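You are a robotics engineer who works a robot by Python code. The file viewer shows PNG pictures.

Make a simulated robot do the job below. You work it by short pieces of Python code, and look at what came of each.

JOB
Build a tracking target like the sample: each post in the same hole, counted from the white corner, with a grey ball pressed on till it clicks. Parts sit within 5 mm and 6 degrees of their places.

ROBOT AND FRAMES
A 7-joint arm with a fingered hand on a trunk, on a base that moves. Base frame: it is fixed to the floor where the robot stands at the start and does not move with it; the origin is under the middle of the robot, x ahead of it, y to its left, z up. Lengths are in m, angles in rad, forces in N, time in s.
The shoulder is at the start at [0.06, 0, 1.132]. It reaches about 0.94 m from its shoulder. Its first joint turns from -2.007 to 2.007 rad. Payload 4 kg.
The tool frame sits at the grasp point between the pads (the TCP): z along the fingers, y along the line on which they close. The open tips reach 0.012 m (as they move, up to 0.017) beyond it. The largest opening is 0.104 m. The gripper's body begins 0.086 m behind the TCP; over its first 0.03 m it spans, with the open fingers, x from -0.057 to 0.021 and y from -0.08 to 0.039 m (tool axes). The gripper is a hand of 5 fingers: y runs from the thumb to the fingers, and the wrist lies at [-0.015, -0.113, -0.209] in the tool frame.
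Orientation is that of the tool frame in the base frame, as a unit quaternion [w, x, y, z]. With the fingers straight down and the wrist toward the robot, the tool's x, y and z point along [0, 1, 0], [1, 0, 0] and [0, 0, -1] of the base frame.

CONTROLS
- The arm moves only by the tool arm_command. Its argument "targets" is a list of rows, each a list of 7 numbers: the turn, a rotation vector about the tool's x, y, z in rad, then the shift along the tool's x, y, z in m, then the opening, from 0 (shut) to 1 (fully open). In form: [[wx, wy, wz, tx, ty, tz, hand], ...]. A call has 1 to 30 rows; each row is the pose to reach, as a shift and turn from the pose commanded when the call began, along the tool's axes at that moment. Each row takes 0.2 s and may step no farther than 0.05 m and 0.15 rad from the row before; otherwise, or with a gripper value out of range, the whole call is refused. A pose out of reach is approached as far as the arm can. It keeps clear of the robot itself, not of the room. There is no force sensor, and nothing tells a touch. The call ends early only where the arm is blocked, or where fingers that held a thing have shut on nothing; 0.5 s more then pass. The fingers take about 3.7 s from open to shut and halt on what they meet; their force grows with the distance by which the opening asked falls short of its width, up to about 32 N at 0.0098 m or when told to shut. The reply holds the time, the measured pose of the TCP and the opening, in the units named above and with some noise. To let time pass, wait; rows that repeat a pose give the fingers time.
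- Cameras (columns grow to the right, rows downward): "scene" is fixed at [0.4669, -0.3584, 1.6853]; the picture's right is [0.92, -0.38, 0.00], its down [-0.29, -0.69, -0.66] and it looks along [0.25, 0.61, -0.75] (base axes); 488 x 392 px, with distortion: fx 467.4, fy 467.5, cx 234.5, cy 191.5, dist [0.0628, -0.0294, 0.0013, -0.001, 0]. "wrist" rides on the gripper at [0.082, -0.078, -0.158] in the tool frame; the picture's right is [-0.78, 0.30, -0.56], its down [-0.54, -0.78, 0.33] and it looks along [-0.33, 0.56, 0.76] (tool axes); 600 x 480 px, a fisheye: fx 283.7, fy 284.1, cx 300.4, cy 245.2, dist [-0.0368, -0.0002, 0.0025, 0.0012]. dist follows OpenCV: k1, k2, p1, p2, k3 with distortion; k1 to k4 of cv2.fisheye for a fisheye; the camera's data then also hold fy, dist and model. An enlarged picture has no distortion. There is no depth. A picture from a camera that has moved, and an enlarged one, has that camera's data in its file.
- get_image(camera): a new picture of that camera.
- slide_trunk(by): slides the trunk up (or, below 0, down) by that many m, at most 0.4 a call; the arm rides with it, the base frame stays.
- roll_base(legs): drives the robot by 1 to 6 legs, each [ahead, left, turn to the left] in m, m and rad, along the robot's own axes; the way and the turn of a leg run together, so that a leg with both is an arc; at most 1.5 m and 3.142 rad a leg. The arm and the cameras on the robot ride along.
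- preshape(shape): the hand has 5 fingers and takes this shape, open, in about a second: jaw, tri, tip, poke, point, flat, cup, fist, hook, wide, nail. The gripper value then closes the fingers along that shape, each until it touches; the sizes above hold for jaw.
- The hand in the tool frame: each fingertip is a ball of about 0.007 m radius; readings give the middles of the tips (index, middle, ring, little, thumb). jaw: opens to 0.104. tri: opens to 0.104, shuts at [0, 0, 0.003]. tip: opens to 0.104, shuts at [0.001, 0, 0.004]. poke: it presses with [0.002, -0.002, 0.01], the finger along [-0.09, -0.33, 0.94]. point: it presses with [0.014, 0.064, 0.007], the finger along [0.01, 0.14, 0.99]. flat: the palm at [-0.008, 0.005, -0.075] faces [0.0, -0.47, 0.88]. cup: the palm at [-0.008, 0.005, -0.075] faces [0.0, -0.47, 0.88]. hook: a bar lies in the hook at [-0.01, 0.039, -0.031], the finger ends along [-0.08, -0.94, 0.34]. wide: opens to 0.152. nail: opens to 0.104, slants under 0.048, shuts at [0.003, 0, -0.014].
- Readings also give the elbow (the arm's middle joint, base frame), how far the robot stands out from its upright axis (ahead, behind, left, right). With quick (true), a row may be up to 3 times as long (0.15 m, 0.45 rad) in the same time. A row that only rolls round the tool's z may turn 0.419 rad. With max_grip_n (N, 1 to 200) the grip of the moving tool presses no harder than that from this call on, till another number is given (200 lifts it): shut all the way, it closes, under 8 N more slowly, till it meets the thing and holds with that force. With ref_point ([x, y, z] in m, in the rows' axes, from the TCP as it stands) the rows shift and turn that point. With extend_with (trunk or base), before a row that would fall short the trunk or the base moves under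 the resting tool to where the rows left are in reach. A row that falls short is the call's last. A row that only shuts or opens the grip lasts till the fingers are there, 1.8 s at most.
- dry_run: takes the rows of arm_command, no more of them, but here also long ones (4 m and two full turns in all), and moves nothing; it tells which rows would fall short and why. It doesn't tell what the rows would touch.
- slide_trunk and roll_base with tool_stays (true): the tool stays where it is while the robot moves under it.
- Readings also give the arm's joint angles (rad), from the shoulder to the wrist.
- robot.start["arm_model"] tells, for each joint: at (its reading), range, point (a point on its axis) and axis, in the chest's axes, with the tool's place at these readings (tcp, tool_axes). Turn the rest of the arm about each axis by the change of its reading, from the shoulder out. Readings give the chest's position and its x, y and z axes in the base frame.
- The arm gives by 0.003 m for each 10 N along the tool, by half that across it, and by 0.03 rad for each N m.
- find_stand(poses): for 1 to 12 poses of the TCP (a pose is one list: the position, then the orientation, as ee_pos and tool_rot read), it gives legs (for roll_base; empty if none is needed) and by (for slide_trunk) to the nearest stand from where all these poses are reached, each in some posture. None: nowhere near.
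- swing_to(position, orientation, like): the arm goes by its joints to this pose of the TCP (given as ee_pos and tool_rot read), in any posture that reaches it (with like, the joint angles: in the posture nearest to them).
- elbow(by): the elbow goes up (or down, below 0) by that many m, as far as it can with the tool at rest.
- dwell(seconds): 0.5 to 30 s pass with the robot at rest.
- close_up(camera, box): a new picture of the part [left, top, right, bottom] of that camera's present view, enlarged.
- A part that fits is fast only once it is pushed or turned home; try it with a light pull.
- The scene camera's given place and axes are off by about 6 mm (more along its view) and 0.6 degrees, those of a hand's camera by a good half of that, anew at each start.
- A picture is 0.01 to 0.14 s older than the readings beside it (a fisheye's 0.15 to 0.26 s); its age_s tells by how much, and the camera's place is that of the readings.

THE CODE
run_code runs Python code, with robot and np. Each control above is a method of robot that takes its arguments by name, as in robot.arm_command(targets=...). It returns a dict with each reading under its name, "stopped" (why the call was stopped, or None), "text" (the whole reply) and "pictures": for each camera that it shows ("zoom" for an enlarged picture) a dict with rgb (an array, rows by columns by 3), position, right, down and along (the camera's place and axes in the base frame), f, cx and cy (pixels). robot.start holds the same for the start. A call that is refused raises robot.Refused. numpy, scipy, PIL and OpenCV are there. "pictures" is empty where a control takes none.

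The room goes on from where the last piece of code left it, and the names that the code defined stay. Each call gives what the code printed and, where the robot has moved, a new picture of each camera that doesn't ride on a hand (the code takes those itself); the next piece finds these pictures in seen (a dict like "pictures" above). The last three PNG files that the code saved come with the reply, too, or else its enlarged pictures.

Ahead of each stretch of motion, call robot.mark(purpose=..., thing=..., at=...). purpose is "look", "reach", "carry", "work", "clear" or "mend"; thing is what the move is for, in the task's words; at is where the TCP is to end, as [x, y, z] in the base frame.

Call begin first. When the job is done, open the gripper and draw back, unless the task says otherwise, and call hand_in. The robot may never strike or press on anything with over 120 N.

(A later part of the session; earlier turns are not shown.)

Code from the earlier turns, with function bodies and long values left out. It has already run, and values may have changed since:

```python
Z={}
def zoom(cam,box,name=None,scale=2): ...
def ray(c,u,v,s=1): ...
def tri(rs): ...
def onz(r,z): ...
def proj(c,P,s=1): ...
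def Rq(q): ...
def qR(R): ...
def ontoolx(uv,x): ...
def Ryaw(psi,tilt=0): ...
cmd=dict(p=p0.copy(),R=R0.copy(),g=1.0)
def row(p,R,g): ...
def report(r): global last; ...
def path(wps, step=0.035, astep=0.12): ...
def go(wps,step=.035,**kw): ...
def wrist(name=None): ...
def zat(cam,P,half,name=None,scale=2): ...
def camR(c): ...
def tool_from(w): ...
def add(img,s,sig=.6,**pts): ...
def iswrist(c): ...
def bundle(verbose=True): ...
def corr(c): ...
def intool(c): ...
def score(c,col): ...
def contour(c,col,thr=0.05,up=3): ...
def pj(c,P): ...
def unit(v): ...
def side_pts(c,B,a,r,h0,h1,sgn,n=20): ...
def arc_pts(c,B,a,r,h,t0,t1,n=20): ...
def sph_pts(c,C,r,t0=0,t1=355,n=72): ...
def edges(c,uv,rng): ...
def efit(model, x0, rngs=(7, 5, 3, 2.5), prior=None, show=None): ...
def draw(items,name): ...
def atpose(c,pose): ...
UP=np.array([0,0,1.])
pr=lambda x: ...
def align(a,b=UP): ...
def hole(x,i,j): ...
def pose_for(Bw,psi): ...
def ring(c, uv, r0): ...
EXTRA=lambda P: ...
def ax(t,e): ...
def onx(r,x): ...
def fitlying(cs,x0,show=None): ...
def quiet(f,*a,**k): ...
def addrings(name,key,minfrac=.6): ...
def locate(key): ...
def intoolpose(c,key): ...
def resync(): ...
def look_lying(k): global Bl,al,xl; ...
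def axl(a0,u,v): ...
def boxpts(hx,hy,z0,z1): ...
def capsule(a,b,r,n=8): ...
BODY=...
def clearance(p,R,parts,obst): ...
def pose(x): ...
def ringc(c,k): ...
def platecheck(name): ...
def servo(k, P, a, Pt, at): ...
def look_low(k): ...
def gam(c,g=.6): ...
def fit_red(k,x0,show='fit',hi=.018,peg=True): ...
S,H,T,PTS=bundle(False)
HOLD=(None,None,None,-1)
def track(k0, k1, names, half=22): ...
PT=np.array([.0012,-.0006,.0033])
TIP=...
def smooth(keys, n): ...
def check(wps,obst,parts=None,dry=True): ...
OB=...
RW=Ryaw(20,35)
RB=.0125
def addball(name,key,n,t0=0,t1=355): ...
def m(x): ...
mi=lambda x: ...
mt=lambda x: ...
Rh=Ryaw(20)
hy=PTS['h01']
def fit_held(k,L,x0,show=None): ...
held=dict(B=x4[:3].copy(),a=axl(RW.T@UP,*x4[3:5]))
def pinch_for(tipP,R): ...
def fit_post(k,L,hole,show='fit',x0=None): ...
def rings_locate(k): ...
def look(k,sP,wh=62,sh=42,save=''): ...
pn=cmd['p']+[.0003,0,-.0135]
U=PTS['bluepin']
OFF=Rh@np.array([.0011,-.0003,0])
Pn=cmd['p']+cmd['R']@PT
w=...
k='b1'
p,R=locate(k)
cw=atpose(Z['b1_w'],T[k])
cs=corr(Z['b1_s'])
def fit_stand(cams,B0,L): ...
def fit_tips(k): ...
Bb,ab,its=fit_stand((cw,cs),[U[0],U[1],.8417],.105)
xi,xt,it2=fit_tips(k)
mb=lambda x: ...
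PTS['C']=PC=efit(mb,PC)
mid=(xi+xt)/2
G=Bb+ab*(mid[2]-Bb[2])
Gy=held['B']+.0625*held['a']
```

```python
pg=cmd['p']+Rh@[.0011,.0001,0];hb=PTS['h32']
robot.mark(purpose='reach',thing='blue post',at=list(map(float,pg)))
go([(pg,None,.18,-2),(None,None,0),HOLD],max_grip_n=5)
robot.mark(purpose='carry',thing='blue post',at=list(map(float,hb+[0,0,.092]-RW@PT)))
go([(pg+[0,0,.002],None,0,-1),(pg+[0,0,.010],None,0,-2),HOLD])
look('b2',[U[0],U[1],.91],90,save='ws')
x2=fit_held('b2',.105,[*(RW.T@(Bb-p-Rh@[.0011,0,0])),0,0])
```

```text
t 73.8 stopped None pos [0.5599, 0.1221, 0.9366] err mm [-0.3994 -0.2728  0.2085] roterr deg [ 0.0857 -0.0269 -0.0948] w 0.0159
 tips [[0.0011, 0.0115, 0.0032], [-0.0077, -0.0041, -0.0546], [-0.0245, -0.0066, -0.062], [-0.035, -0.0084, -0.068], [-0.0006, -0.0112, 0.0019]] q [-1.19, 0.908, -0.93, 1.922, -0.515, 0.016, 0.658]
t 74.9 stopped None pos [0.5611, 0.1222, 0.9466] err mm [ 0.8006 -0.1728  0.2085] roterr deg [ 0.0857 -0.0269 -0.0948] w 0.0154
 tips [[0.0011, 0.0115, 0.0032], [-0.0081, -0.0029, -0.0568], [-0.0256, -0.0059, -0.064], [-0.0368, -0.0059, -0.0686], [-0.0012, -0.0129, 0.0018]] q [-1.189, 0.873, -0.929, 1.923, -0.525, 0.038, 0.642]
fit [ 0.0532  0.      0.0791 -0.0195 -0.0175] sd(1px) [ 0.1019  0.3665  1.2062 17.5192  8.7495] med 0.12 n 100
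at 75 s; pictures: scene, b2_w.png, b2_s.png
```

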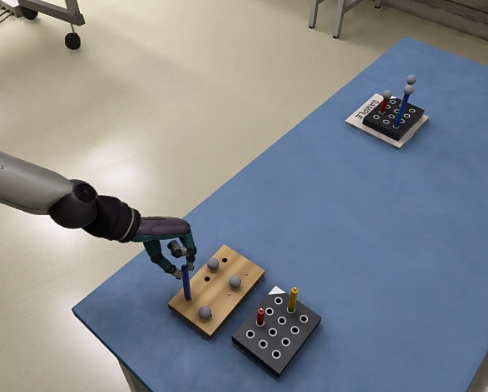

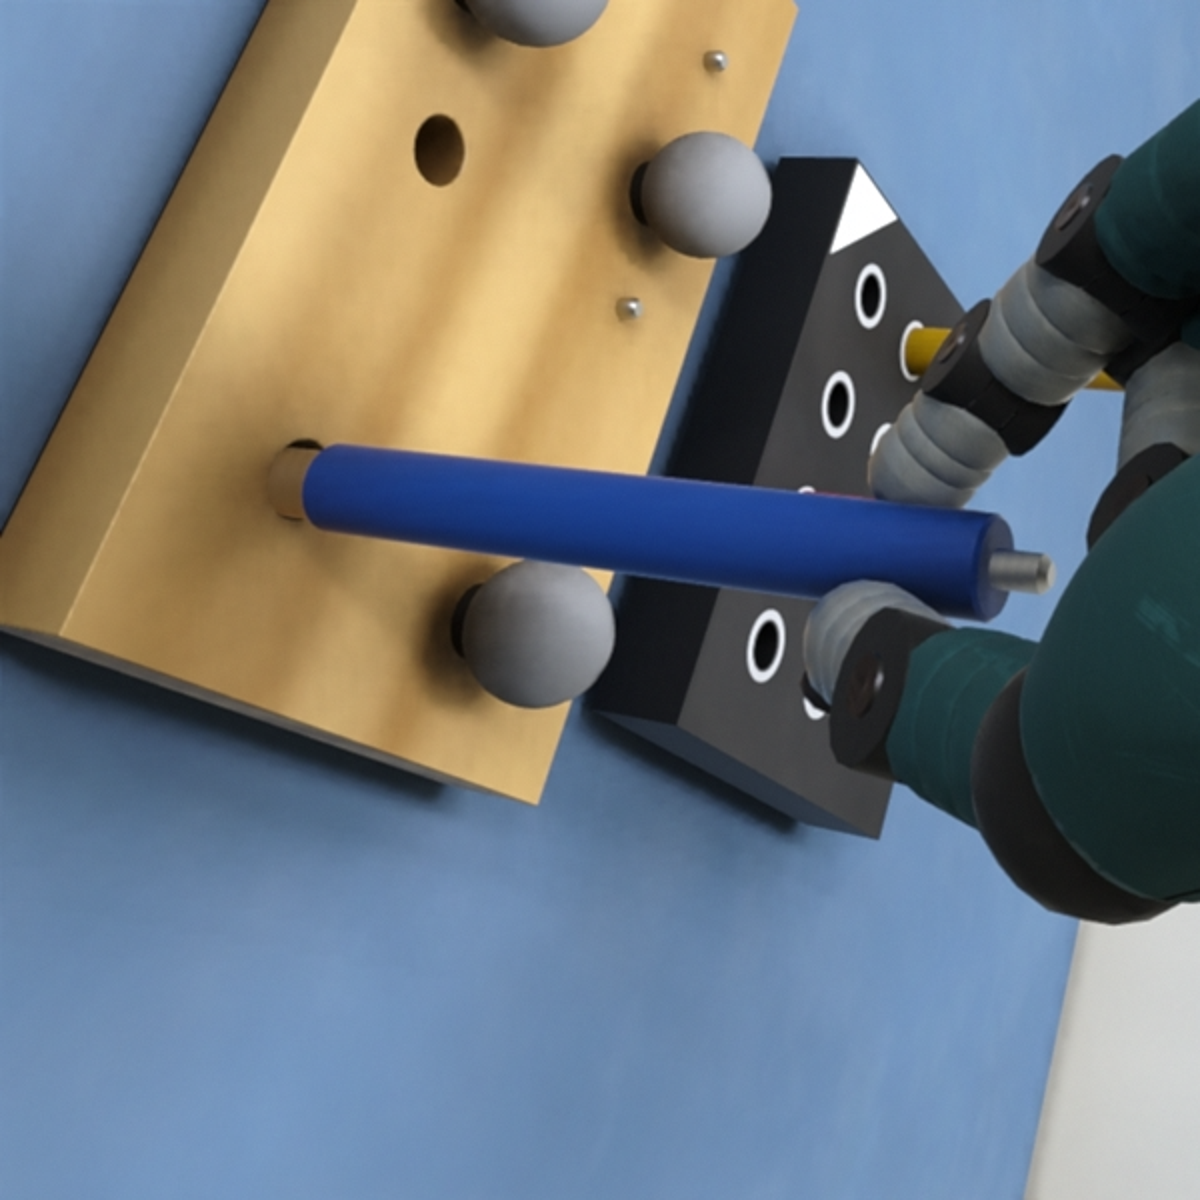

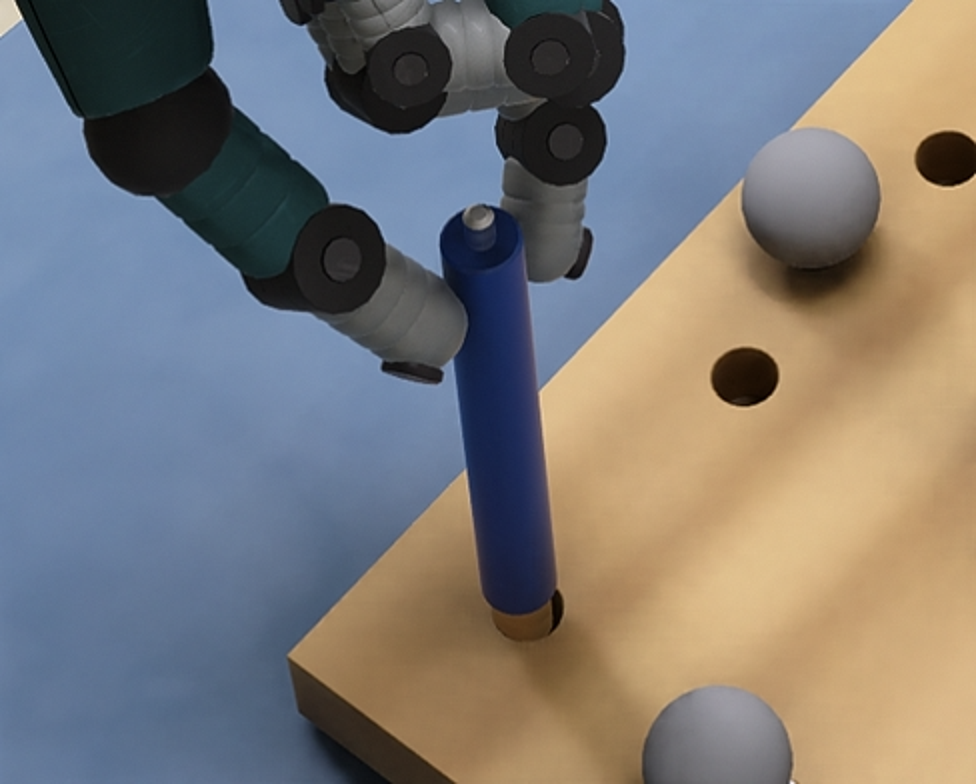

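```python
ah=axl(RW.T@UP,-.005,-.014);held=dict(a=ah,B=np.array([.0002,.0004,.0037])-.0918*ah);print(held)
Rp=align(RW@held['a'])@RW;BIAS=np.array([.0006,-.0009,.0002])
Pn=cmd['p']+cmd['R']@PT
w=smooth([(Pn+[0,0,.022],RW,0),(Pn+[.009,-.016,.05],RW,0),(pinch_for([.618,.016,.889],Rp),Rp,0),(pinch_for(hb+[-.008,.008,.028],Rp),Rp,0),(pinch_for(hb+[0,0,.011],Rp),Rp,0),(pinch_for(hb+[0,0,.004],Rp),Rp,0)],18)
OB.pop('blue');check(w,OB,BODY+TIP+capsule(held['B']-.01*ah,held['B']+.08*ah,.0065,15),dry=False)
go(w+[HOLD,HOLD])
look('b3',hb+[0,0,.06],92,save='ws');rings_locate('b3');B,a=fit_post('b3',.105,hb)
```

```text
{'a': array([-0.5776,  0.014 , -0.8162]), 'B': array([ 0.0532, -0.0009,  0.0786])}
{'A': (68, 0), 'C': (17, 6), 'B': (72, 6), 'red': (31, 11), 'yel': (60, 17), 'table': (19, 0)}
max step 0.004516418335573681 0.024320902522455872
t 78.9 stopped None pos [0.6721, -0.0462, 0.9609] err mm [-1.0521 -0.7689  1.9617] roterr deg [ 0.035   0.0647 -0.2782] w 0.0154
 tips [[0.0011, 0.0115, 0.0032], [-0.0081, -0.0029, -0.0568], [-0.0256, -0.0059, -0.064], [-0.0368, -0.0059, -0.0686], [-0.0012, -0.0129, 0.0018]] q [-0.501, 0.822, -0.648, 1.688, -0.733, -0.096, 0.431]
16 rings
locate b3 vs reading [ 0.3991 -0.3881  1.361 ] [-0.0029 -0.058   0.0184] rms 0.41 vs cmd [-0.6198 -1.1162  0.781 ]
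fit [ 0.6734 -0.0489  0.8652  0.0062  0.0083] sd(1px) [0.0532 0.055  0.0774 1.0163 1.0997] med 0.1 n 229
lean deg [0.3542 0.4781] peg tip - hole mm [-1.5609 -0.9778  4.9744] in tool [ 0.0525 -0.0014  0.0786] [-0.5723  0.0237 -0.8197]
at 79 s; pictures: scene, b3_w.png, b3_s.png, fit.png
```

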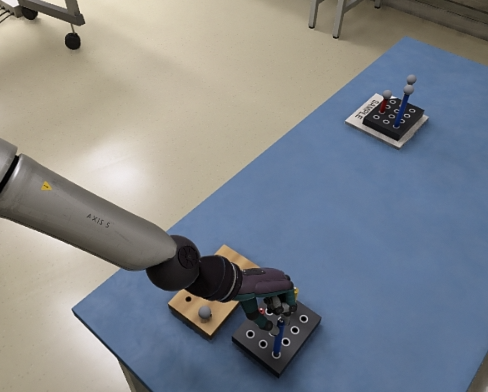

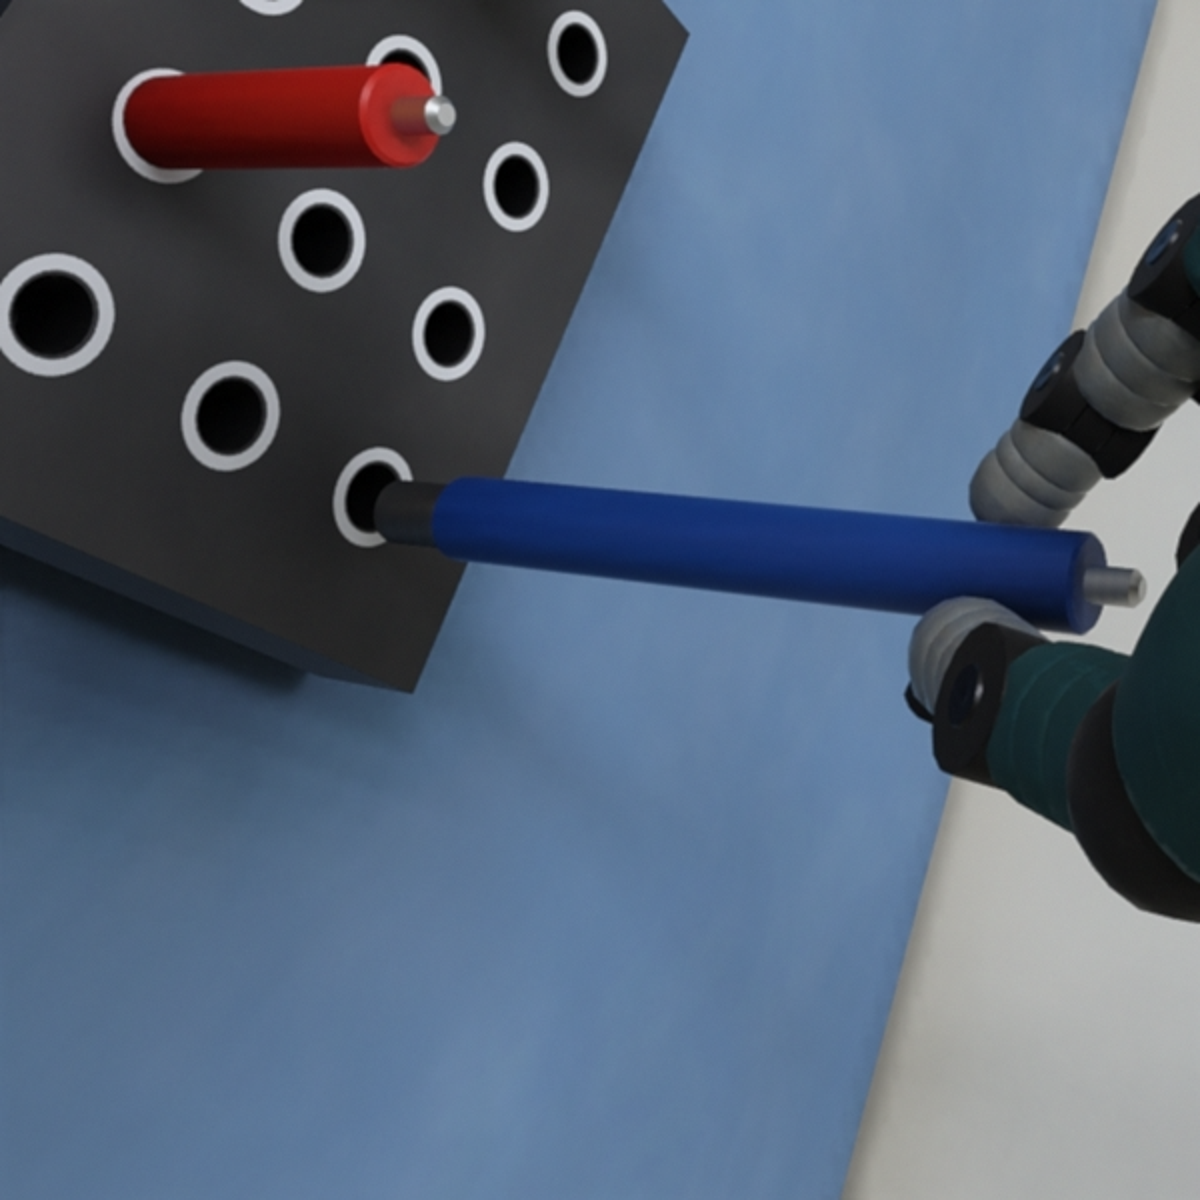

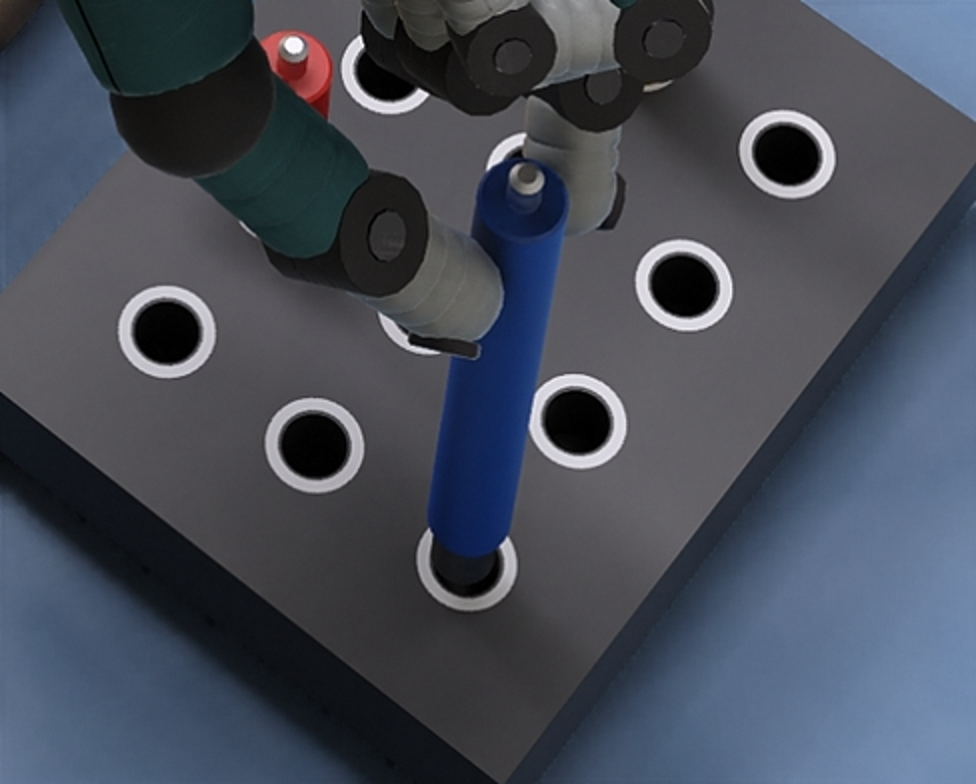

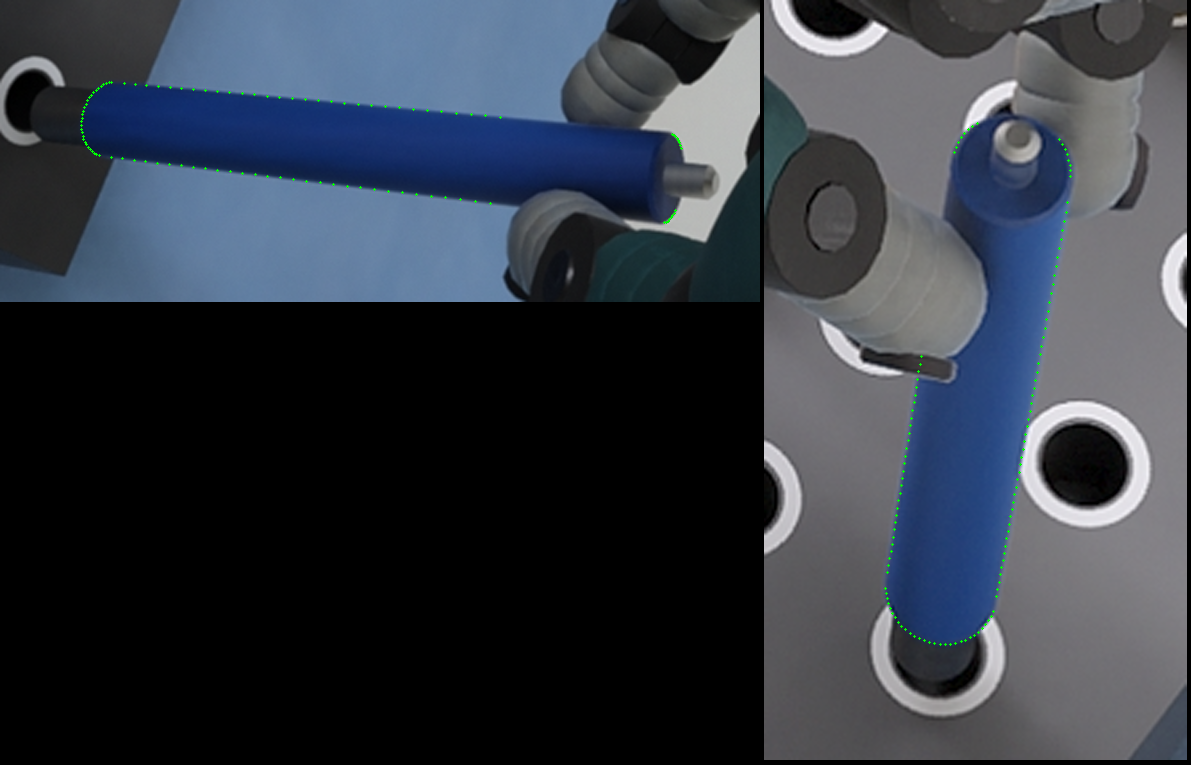

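```python
go([(cmd['p']+[.00156,.001,-.0038],None,0,-2),HOLD,HOLD])
look('b4',hb+[0,0,.06],92);rings_locate('b4');B,a=fit_post('b4',.105,hb)
```

```text
t 79.8 stopped None pos [0.6739, -0.0456, 0.9557] err mm [-0.8121 -1.1689  0.5617] roterr deg [ 0.035   0.0647 -0.2782] w 0.0154
 tips [[0.0011, 0.0115, 0.0032], [-0.0081, -0.0029, -0.0568], [-0.0256, -0.0059, -0.064], [-0.0368, -0.0059, -0.0686], [-0.0012, -0.0129, 0.0018]] q [-0.504, 0.836, -0.651, 1.682, -0.726, -0.101, 0.433]
16 rings
locate b4 vs reading [-0.7424 -1.1266  0.4711] [-0.0211 -0.0143  0.0336] rms 0.36 vs cmd [-0.8349 -1.2761  0.9087]
fit [ 0.6751 -0.048   0.8612  0.0033  0.0069] sd(1px) [0.059  0.067  0.184  1.2391 1.4153] med 0.1 n 231
lean deg [0.1889 0.3962] peg tip - hole mm [ 0.242  -0.092   0.9593] in tool [ 0.0526 -0.001   0.079 ] [-0.5724  0.0206 -0.8197]
at 80 s; pictures: scene, fit.png
```

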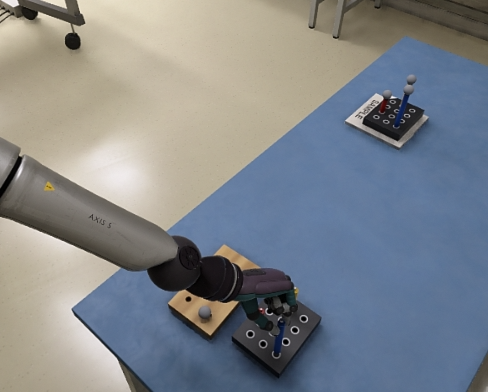

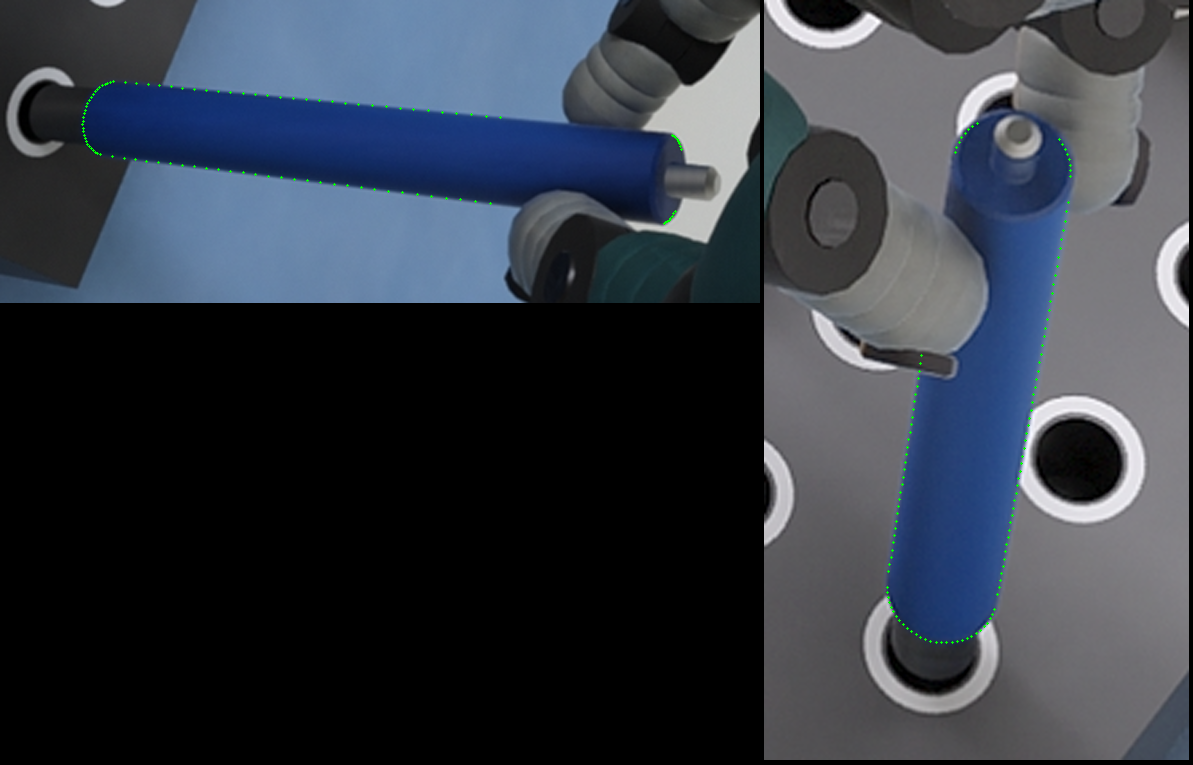

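```python
robot.mark(purpose='work',thing='blue post',at=list(map(float,cmd['p']-[0,0,.0175])))
go([(cmd['p']+[-.00025,.0001,-.001],None,0,-1),(cmd['p']+[-.00025,.0001,-.0042],None,0,-1),HOLD,HOLD])
look('b5',hb+[0,0,.055],92);rings_locate('b5');B,a=fit_post('b5',.105,hb)
if (B-.015*a-hb)[2]<-.002:
    go([(cmd['p']+[-.0002,-.0004,-.0135],None,0,-4),HOLD,HOLD])
    look('b6',hb+[0,0,.045],92,save='ws');rings_locate('b6');B,a=fit_post('b6',.105,hb)
```

```text
t 80.7 stopped None pos [0.6738, -0.0439, 0.9526] err mm [-0.6621  0.4311  1.6617] roterr deg [ 0.035   0.0647 -0.2782] w 0.0154
 tips [[0.0011, 0.0115, 0.0032], [-0.0081, -0.0029, -0.0568], [-0.0256, -0.0059, -0.064], [-0.0368, -0.0059, -0.0686], [-0.0012, -0.0129, 0.0018]] q [-0.515, 0.852, -0.665, 1.682, -0.712, -0.112, 0.436]
16 rings
locate b5 vs reading [-0.142  -0.1321  0.8961] [-0.0216 -0.0446 -0.0534] rms 0.4 vs cmd [-0.6677 -0.5253  0.3326]
fit [ 0.675  -0.0476  0.8565  0.0019  0.0137] sd(1px) [0.0612 0.0663 0.1153 1.2907 1.4139] med 0.11 n 230
lean deg [0.1088 0.785 ] peg tip - hole mm [ 0.113   0.2183 -3.7125] in tool [ 0.0522 -0.0012  0.0792] [-0.5661  0.0214 -0.8241]
t 82.0 stopped None pos [0.6755, -0.0453, 0.9386] err mm [ 1.2379 -0.5689  1.1617] roterr deg [ 0.035   0.0647 -0.2782] w 0.0154
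 tips [[0.0011, 0.0115, 0.0032], [-0.0081, -0.0029, -0.0568], [-0.0254, -0.006, -0.0644], [-0.0368, -0.0059, -0.0686], [0.0, -0.0115, 0.002]] q [-0.529, 0.894, -0.689, 1.679, -0.684, -0.141, 0.44]
15 rings
locate b6 vs reading [-1.6553 -0.3571  0.0875] [-0.0423 -0.0199 -0.0135] rms 0.5 vs cmd [ 0.4733 -0.9659  1.9763]
fit [ 0.6751 -0.0483  0.8452  0.012   0.0102] sd(1px) [0.0562 0.0563 0.0825 1.1259 1.1345] med 0.1 n 230
lean deg [0.6861 0.5817] peg tip - hole mm [  0.1023  -0.3982 -15.0464] in tool [ 0.0523 -0.0019  0.0784] [-0.5727  0.0298 -0.8192]
at 82 s; pictures: scene, b6_w.png, b6_s.png, fit.png
```

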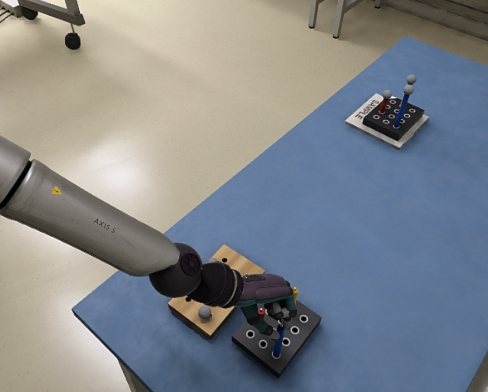

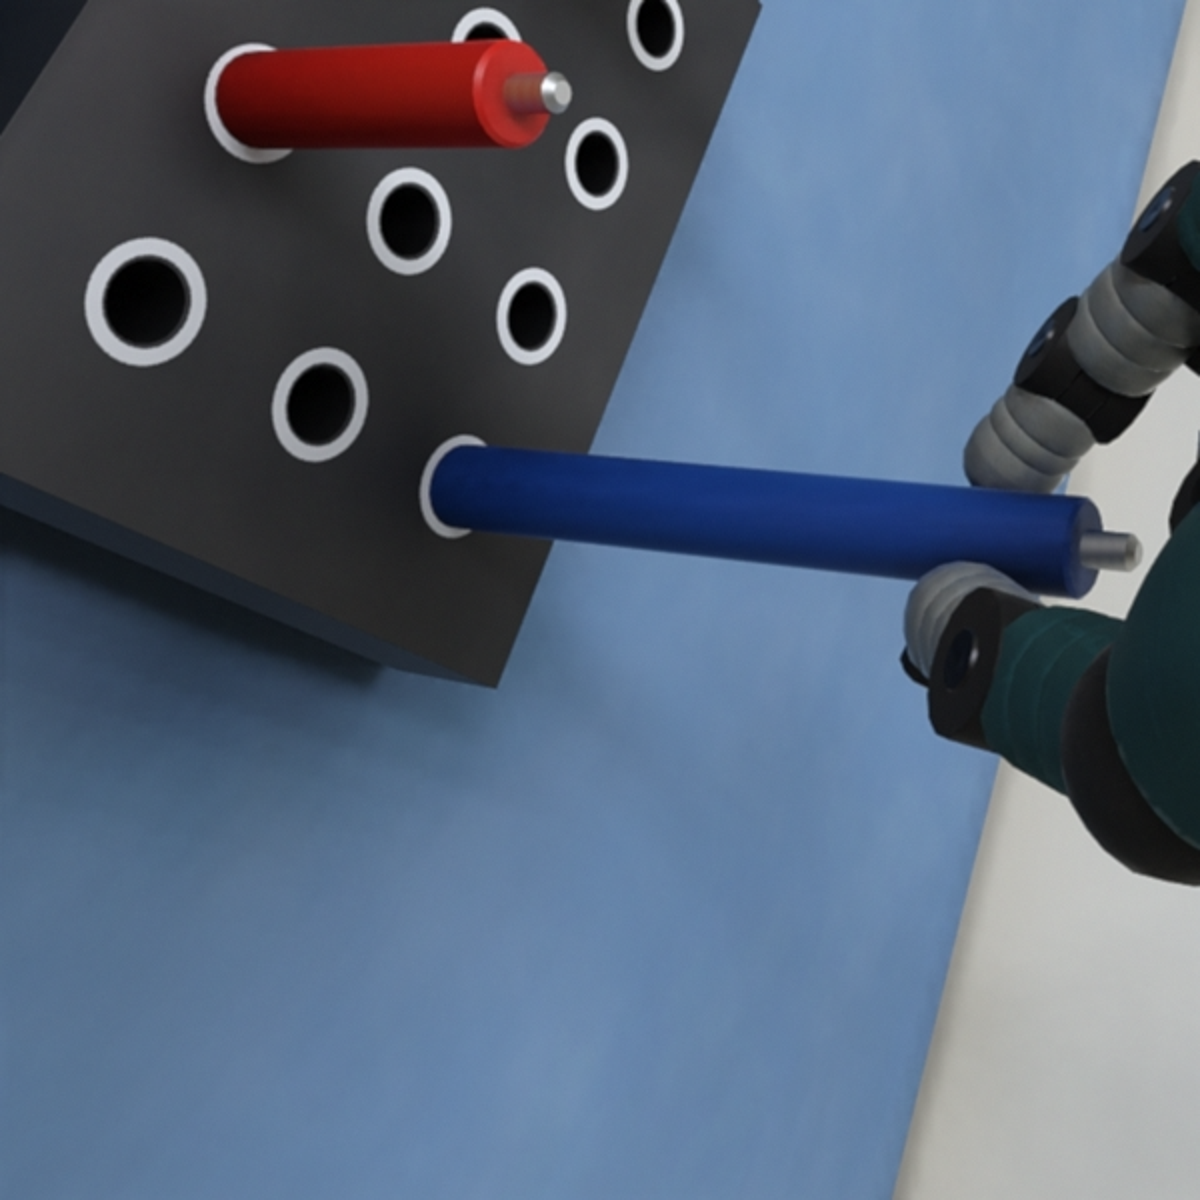

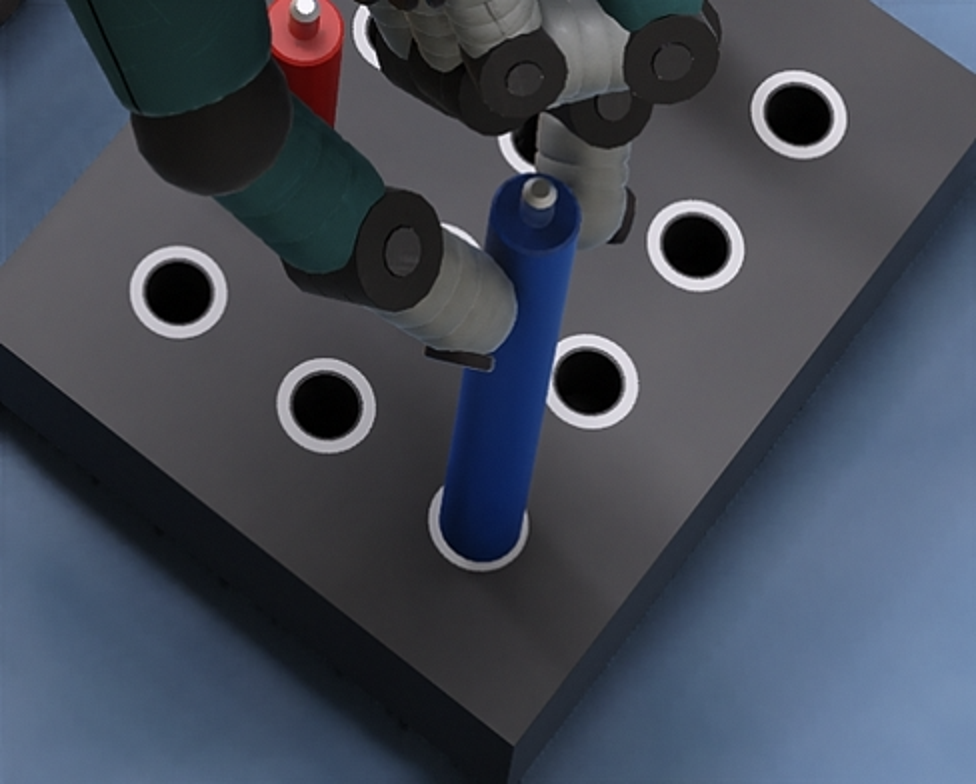

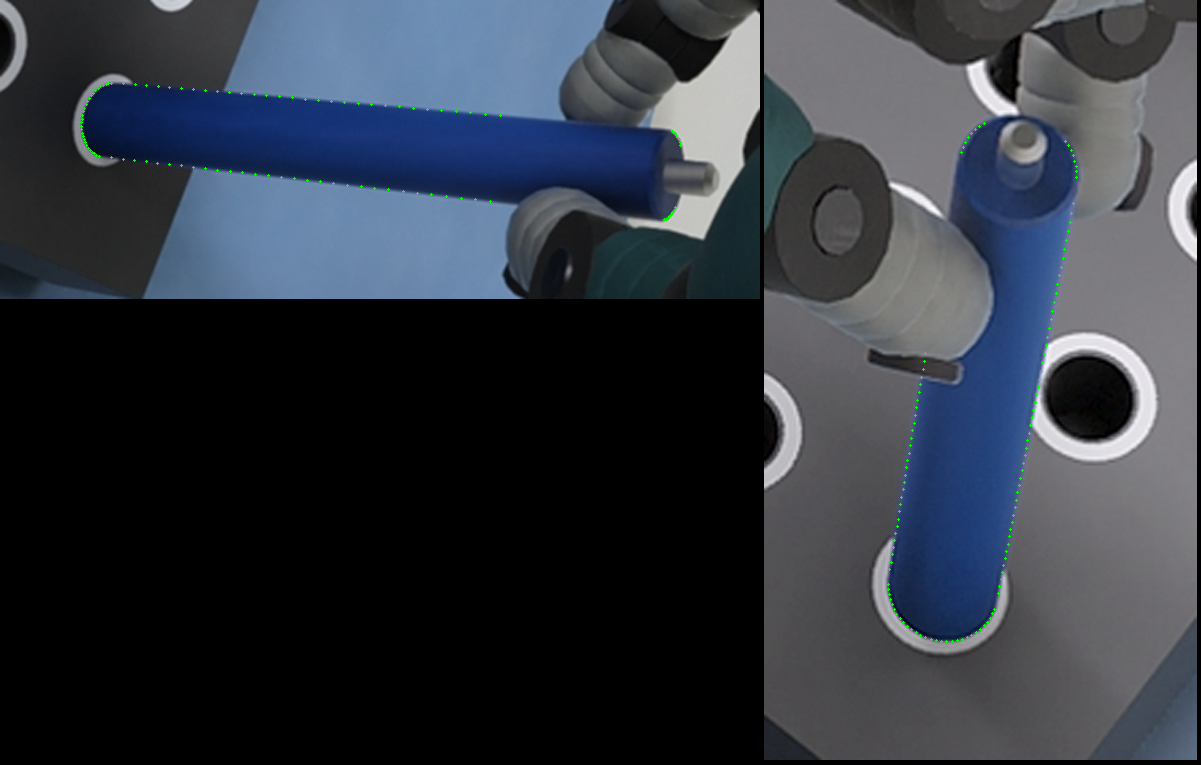

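```python
PT=np.array([.0002,.0003,.0034]);BIAS=np.array([.0001,-.0009,.0004])
Pn=cmd['p']+cmd['R']@PT
OB['blue']=(hb,.84,.951,.0065)
robot.mark(purpose='clear',thing='blue post',at=list(map(float,cmd['p']+[0,0,.04])))
go([(None,None,.24)])
C=PTS['C']-BIAS
w=smooth([(Pn+Rh@[.004,0,0]+[0,0,.028],RW,.3),(Pn+[-.025,.04,.036],RW,.34),(C+[.006,-.006,.06],RW,.37),(C+[0,0,.025],RW,.36),(C,RW,.35)],20)
check(w,OB)
robot.mark(purpose='reach',thing='grey ball',at=list(map(float,w[-1][0])))
go(w+[HOLD,HOLD])
look('c1',PTS['C'],55,save='Wws')
```

```text
t 83.7 stopped None pos [0.6758, -0.0453, 0.9388] err mm [ 1.5379 -0.5689  1.3617] roterr deg [ 0.035   0.0647 -0.2782] w 0.0248
 tips [[0.0002, 0.0185, 0.004], [-0.0093, -0.0036, -0.0488], [-0.0252, -0.0066, -0.0555], [-0.0381, -0.0079, -0.0622], [-0.0002, -0.0201, 0.0035]] q [-0.529, 0.894, -0.689, 1.679, -0.684, -0.143, 0.44]
{'A': (46, 19), 'C': (0, 18), 'B': (31, 19), 'red': (58, 9), 'yel': (49, 0), 'blue': (6, 0), 'table': (23, 19)}
max step 0.005092315455114185 0.02209464065575225
every row is in reach
t 88.2 stopped None pos [0.58, 0.0743, 0.859] err mm [ 1.0943 -1.5119  0.9819] roterr deg [ 0.0668 -0.3646 -0.3314] w 0.0341
 tips [[-0.0006, 0.0245, 0.0037], [-0.0093, -0.0031, -0.0467], [-0.0243, -0.0064, -0.055], [-0.0366, -0.0081, -0.0622], [0.0, -0.0251, 0.0033]] q [-1.084, 1.187, -0.937, 1.895, -0.389, -0.23, 0.679]
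at 88 s; pictures: scene, c1_W.png, c1_w.png, c1_s.png
```

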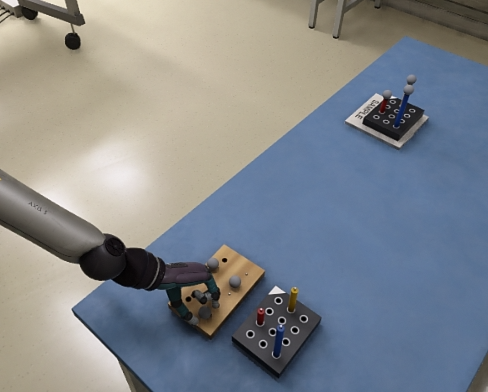

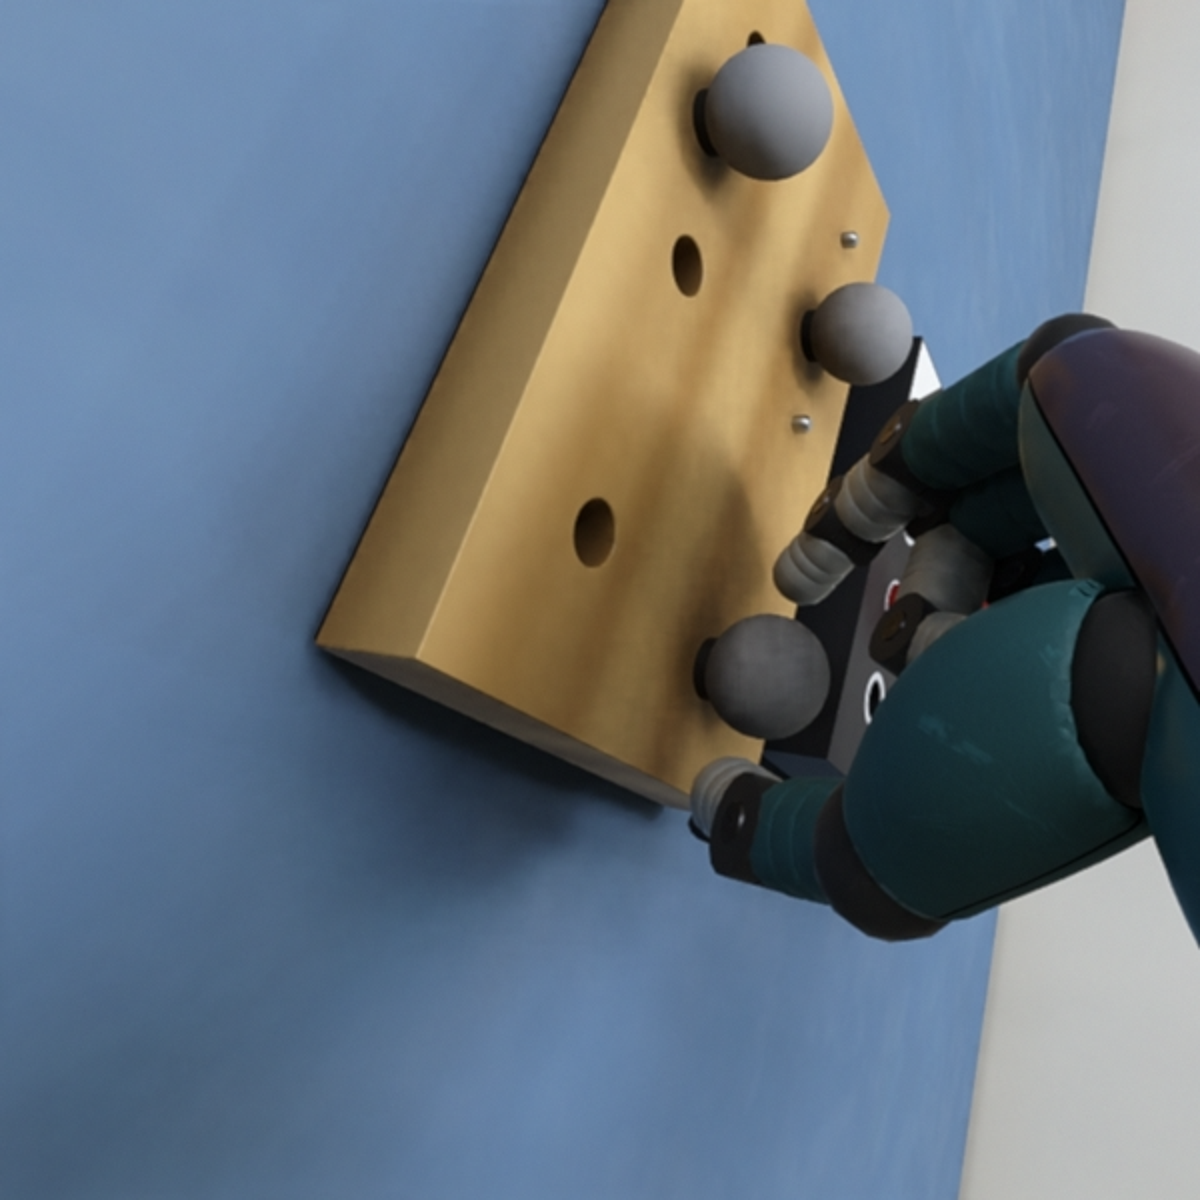

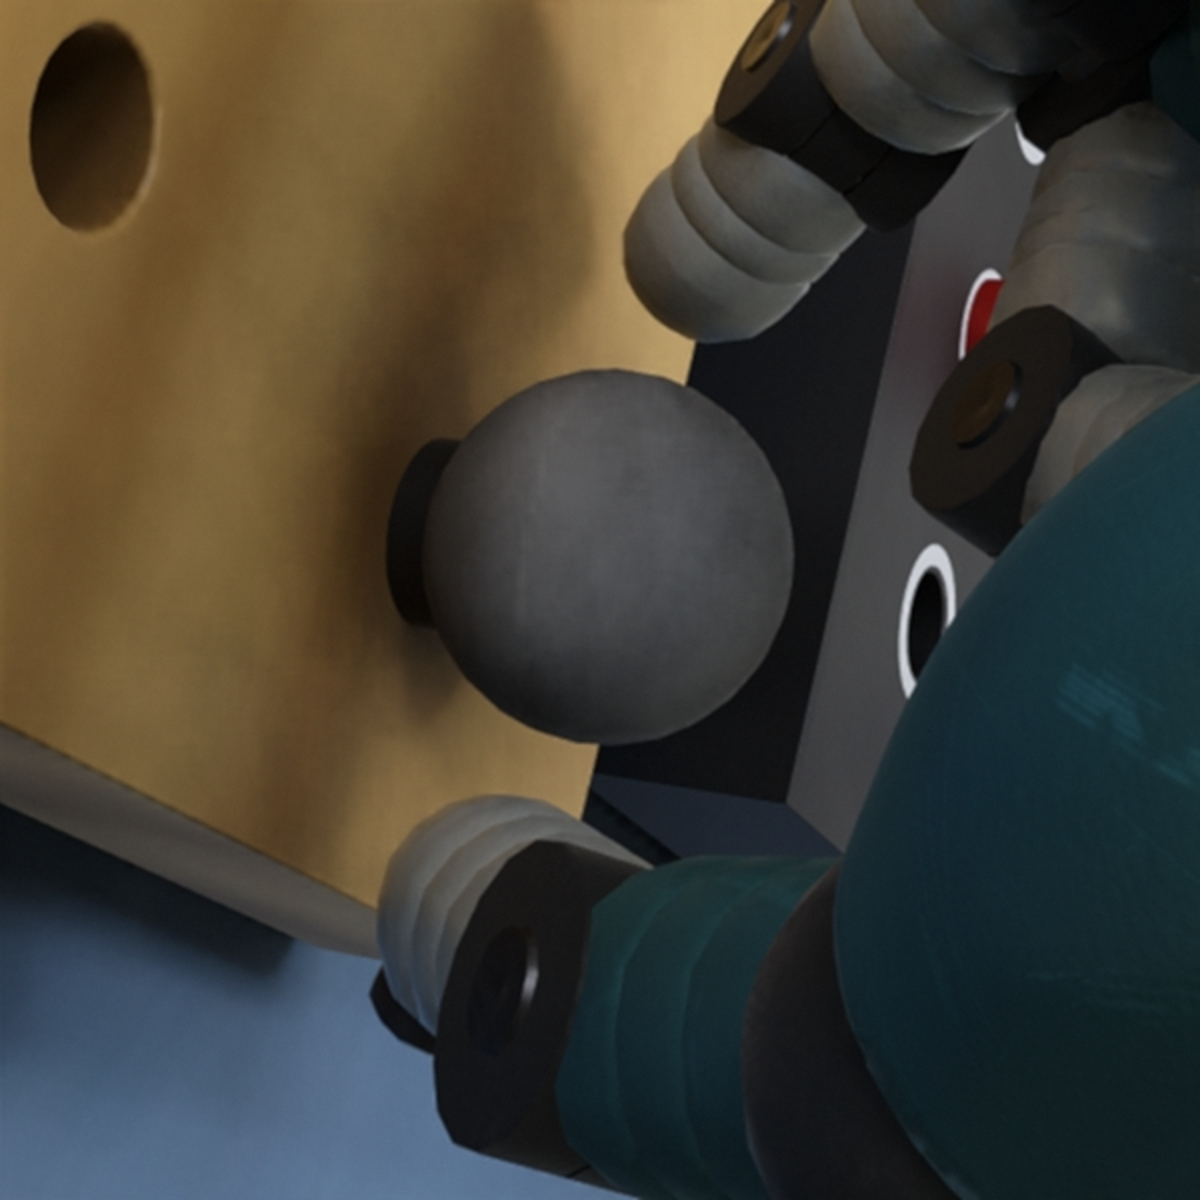

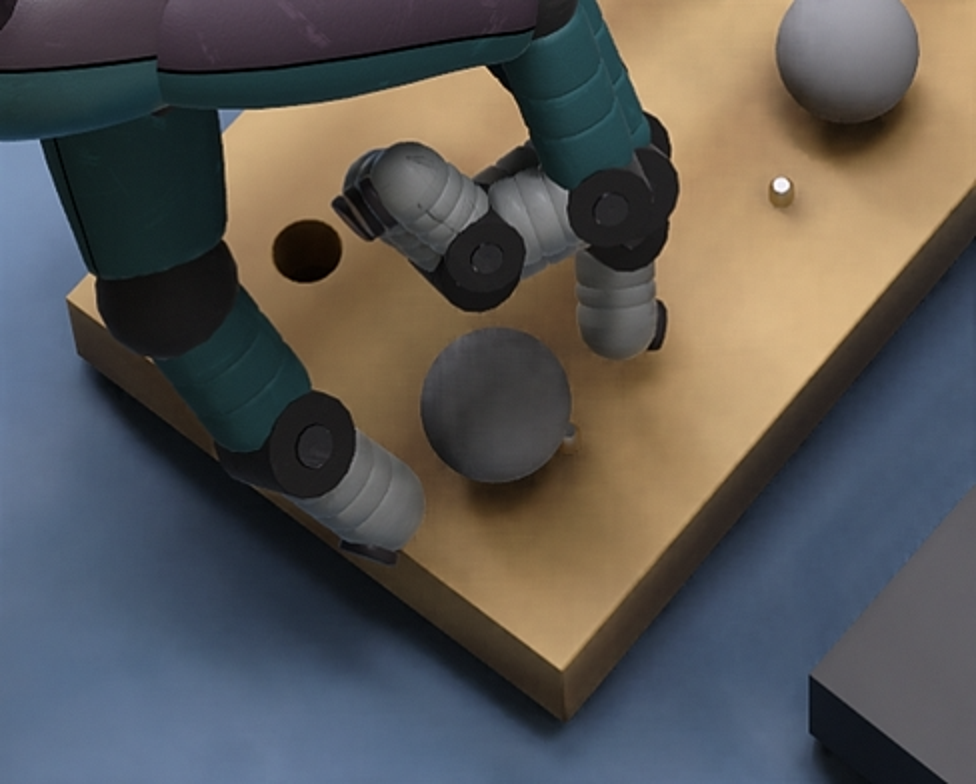

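```python
k='c1'
add('c1_W',2,.5,c1=(417,658),c3=(890,213));add('c1_w',2,.8,pc2=(787,802))
locate(k);addball('c1_W',k,'A',-130,130);addball('c1_W',k,'B',-130,130);addball('c1_w',k,'C',-130,130);p,R=locate(k)
gam(Z['c1_s'],.7);gam(Z['c1_w'],.7)
xi,xt,it2=fit_tips(k);mid=(xi+xt)/2
cw=atpose(Z['c1_w'],T[k]);cs=corr(Z['c1_s'])
def mb(x): return [(cw,sph_pts(cw,x[:3],x[3],-130,130)),(cs,sph_pts(cs,x[:3],x[3])),(cw,arc_pts(cw,x[:3],UP,x[4],-x[5],-88,88,40))]+[(cw,side_pts(cw,x[:3],UP,x[4],-.0132,-.0122,s,4)) for s in(1,-1)]
xb=efit(mb,[*PTS['C'],RB,.0064,.0137]);print(xb*1e3)
draw(it2+mb(xb),'fit')
print('ball - pinch (visual)',Rh.T@(xb[:3]-mid)*1e3,' (pose)',Rh.T@(xb[:3]-p-R@PT)*1e3)
```

```text
locate c1 vs reading [-1.094  -0.6987 -0.1079] [-0.0331 -0.0403 -0.0639] rms 0.41 vs cmd [ 1.1681 -1.9908  0.1915]
c1_W A [ 0.6886  0.3731 12.3737]
c1_W B [ 0.3855  0.2783 12.4191]
c1_w C [ 0.2028  0.1934 12.4126]
locate c1 vs reading [-1.4797 -0.1089  0.4195] [ 0.0364  0.0539 -0.0735] rms 0.78 vs cmd [ 0.7824 -1.401   0.7189]
index [0.0004 0.0253 0.0045] thumb [-0.0001 -0.0256  0.0033]
fit [0.5799 0.0733 0.8555 0.0125 0.0065 0.0136] sd(1px) [0.0469 0.0453 0.0462 0.0231 0.0568 0.0698] med 0.11 n 192
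[579.8796  73.2845 855.4927  12.4748   6.5194  13.5974]
ball - pinch (visual) [ 0.9836 -0.0575 -0.0271]  (pose) [ 0.6667 -0.5187  0.3486]
at 88 s; pictures: none, as the robot has not moved
```

```python
pg=cmd['p']+Rh@[.0008,-.0005,.0001]
robot.mark(purpose='reach',thing='grey ball',at=list(map(float,pg)))
go([(pg,None,.29,-2),(None,None,0),HOLD],max_grip_n=5)
hr=PTS['h20']
robot.mark(purpose='carry',thing='grey ball',at=list(map(float,hr+[0,0,.0586]-RW@PT)))
go([(pg+[0,0,.004],None,0,-2),HOLD])
look('c2',PTS['C'],55,save='ws')
RC,DC=.0065,.0136
def collar(c,C,a): return [(c,arc_pts(c,C,a,RC,-DC,-88,88,40))]+[(c,side_pts(c,C,a,RC,-.0132,-.0122,s,5)) for s in(1,-1)]
def ball_in_hand(k,x0=None,show='fit'):
    gam(Z[k+'_w'],.7);ct=intool(Z[k+'_w']);a0=RW.T@UP
    m=lambda x:[(ct,sph_pts(ct,x[:3],.01247,-130,70,90))]+collar(ct,x[:3],axl(a0,*x[3:5]))
    x=efit(m,[*PT,0,0] if x0 is None else x0,rngs=(9,7,5,3,2.5),show=show);print('tilt in hand deg',np.degrees(x[3:]));return x
xc=ball_in_hand('c2')
```

```text
t 90.4 stopped None pos [0.5803, 0.0753, 0.8574] err mm [ 2.1378 -1.0927 -0.5181] roterr deg [ 0.0668 -0.3646 -0.3314] w 0.0201
 tips [[-0.0002, 0.0169, 0.0044], [-0.0081, -0.0026, -0.0551], [-0.0248, -0.007, -0.0623], [-0.0366, -0.0072, -0.0679], [0.0, -0.0197, 0.0026]] q [-1.087, 1.187, -0.937, 1.895, -0.389, -0.227, 0.679]
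t 91.2 stopped None pos [0.5801, 0.0766, 0.8611] err mm [ 1.9378  0.2073 -0.8181] roterr deg [ 0.3282 -0.3721 -0.232 ] w 0.0201
 tips [[-0.0002, 0.0169, 0.0044], [-0.0076, -0.0017, -0.0572], [-0.0253, -0.005, -0.0638], [-0.0377, -0.0052, -0.0692], [0.0, -0.0197, 0.0026]] q [-1.086, 1.173, -0.937, 1.897, -0.396, -0.222, 0.675]
fit [-0.0006 -0.0001  0.0028 -0.0129 -0.0337] sd(1px) [ 0.155   0.1531  0.2737 18.4381 10.6909] med 0.11 n 139
tilt in hand deg [-0.7418 -1.931 ]
at 91 s; pictures: scene, c2_w.png, c2_s.png, fit.png
```

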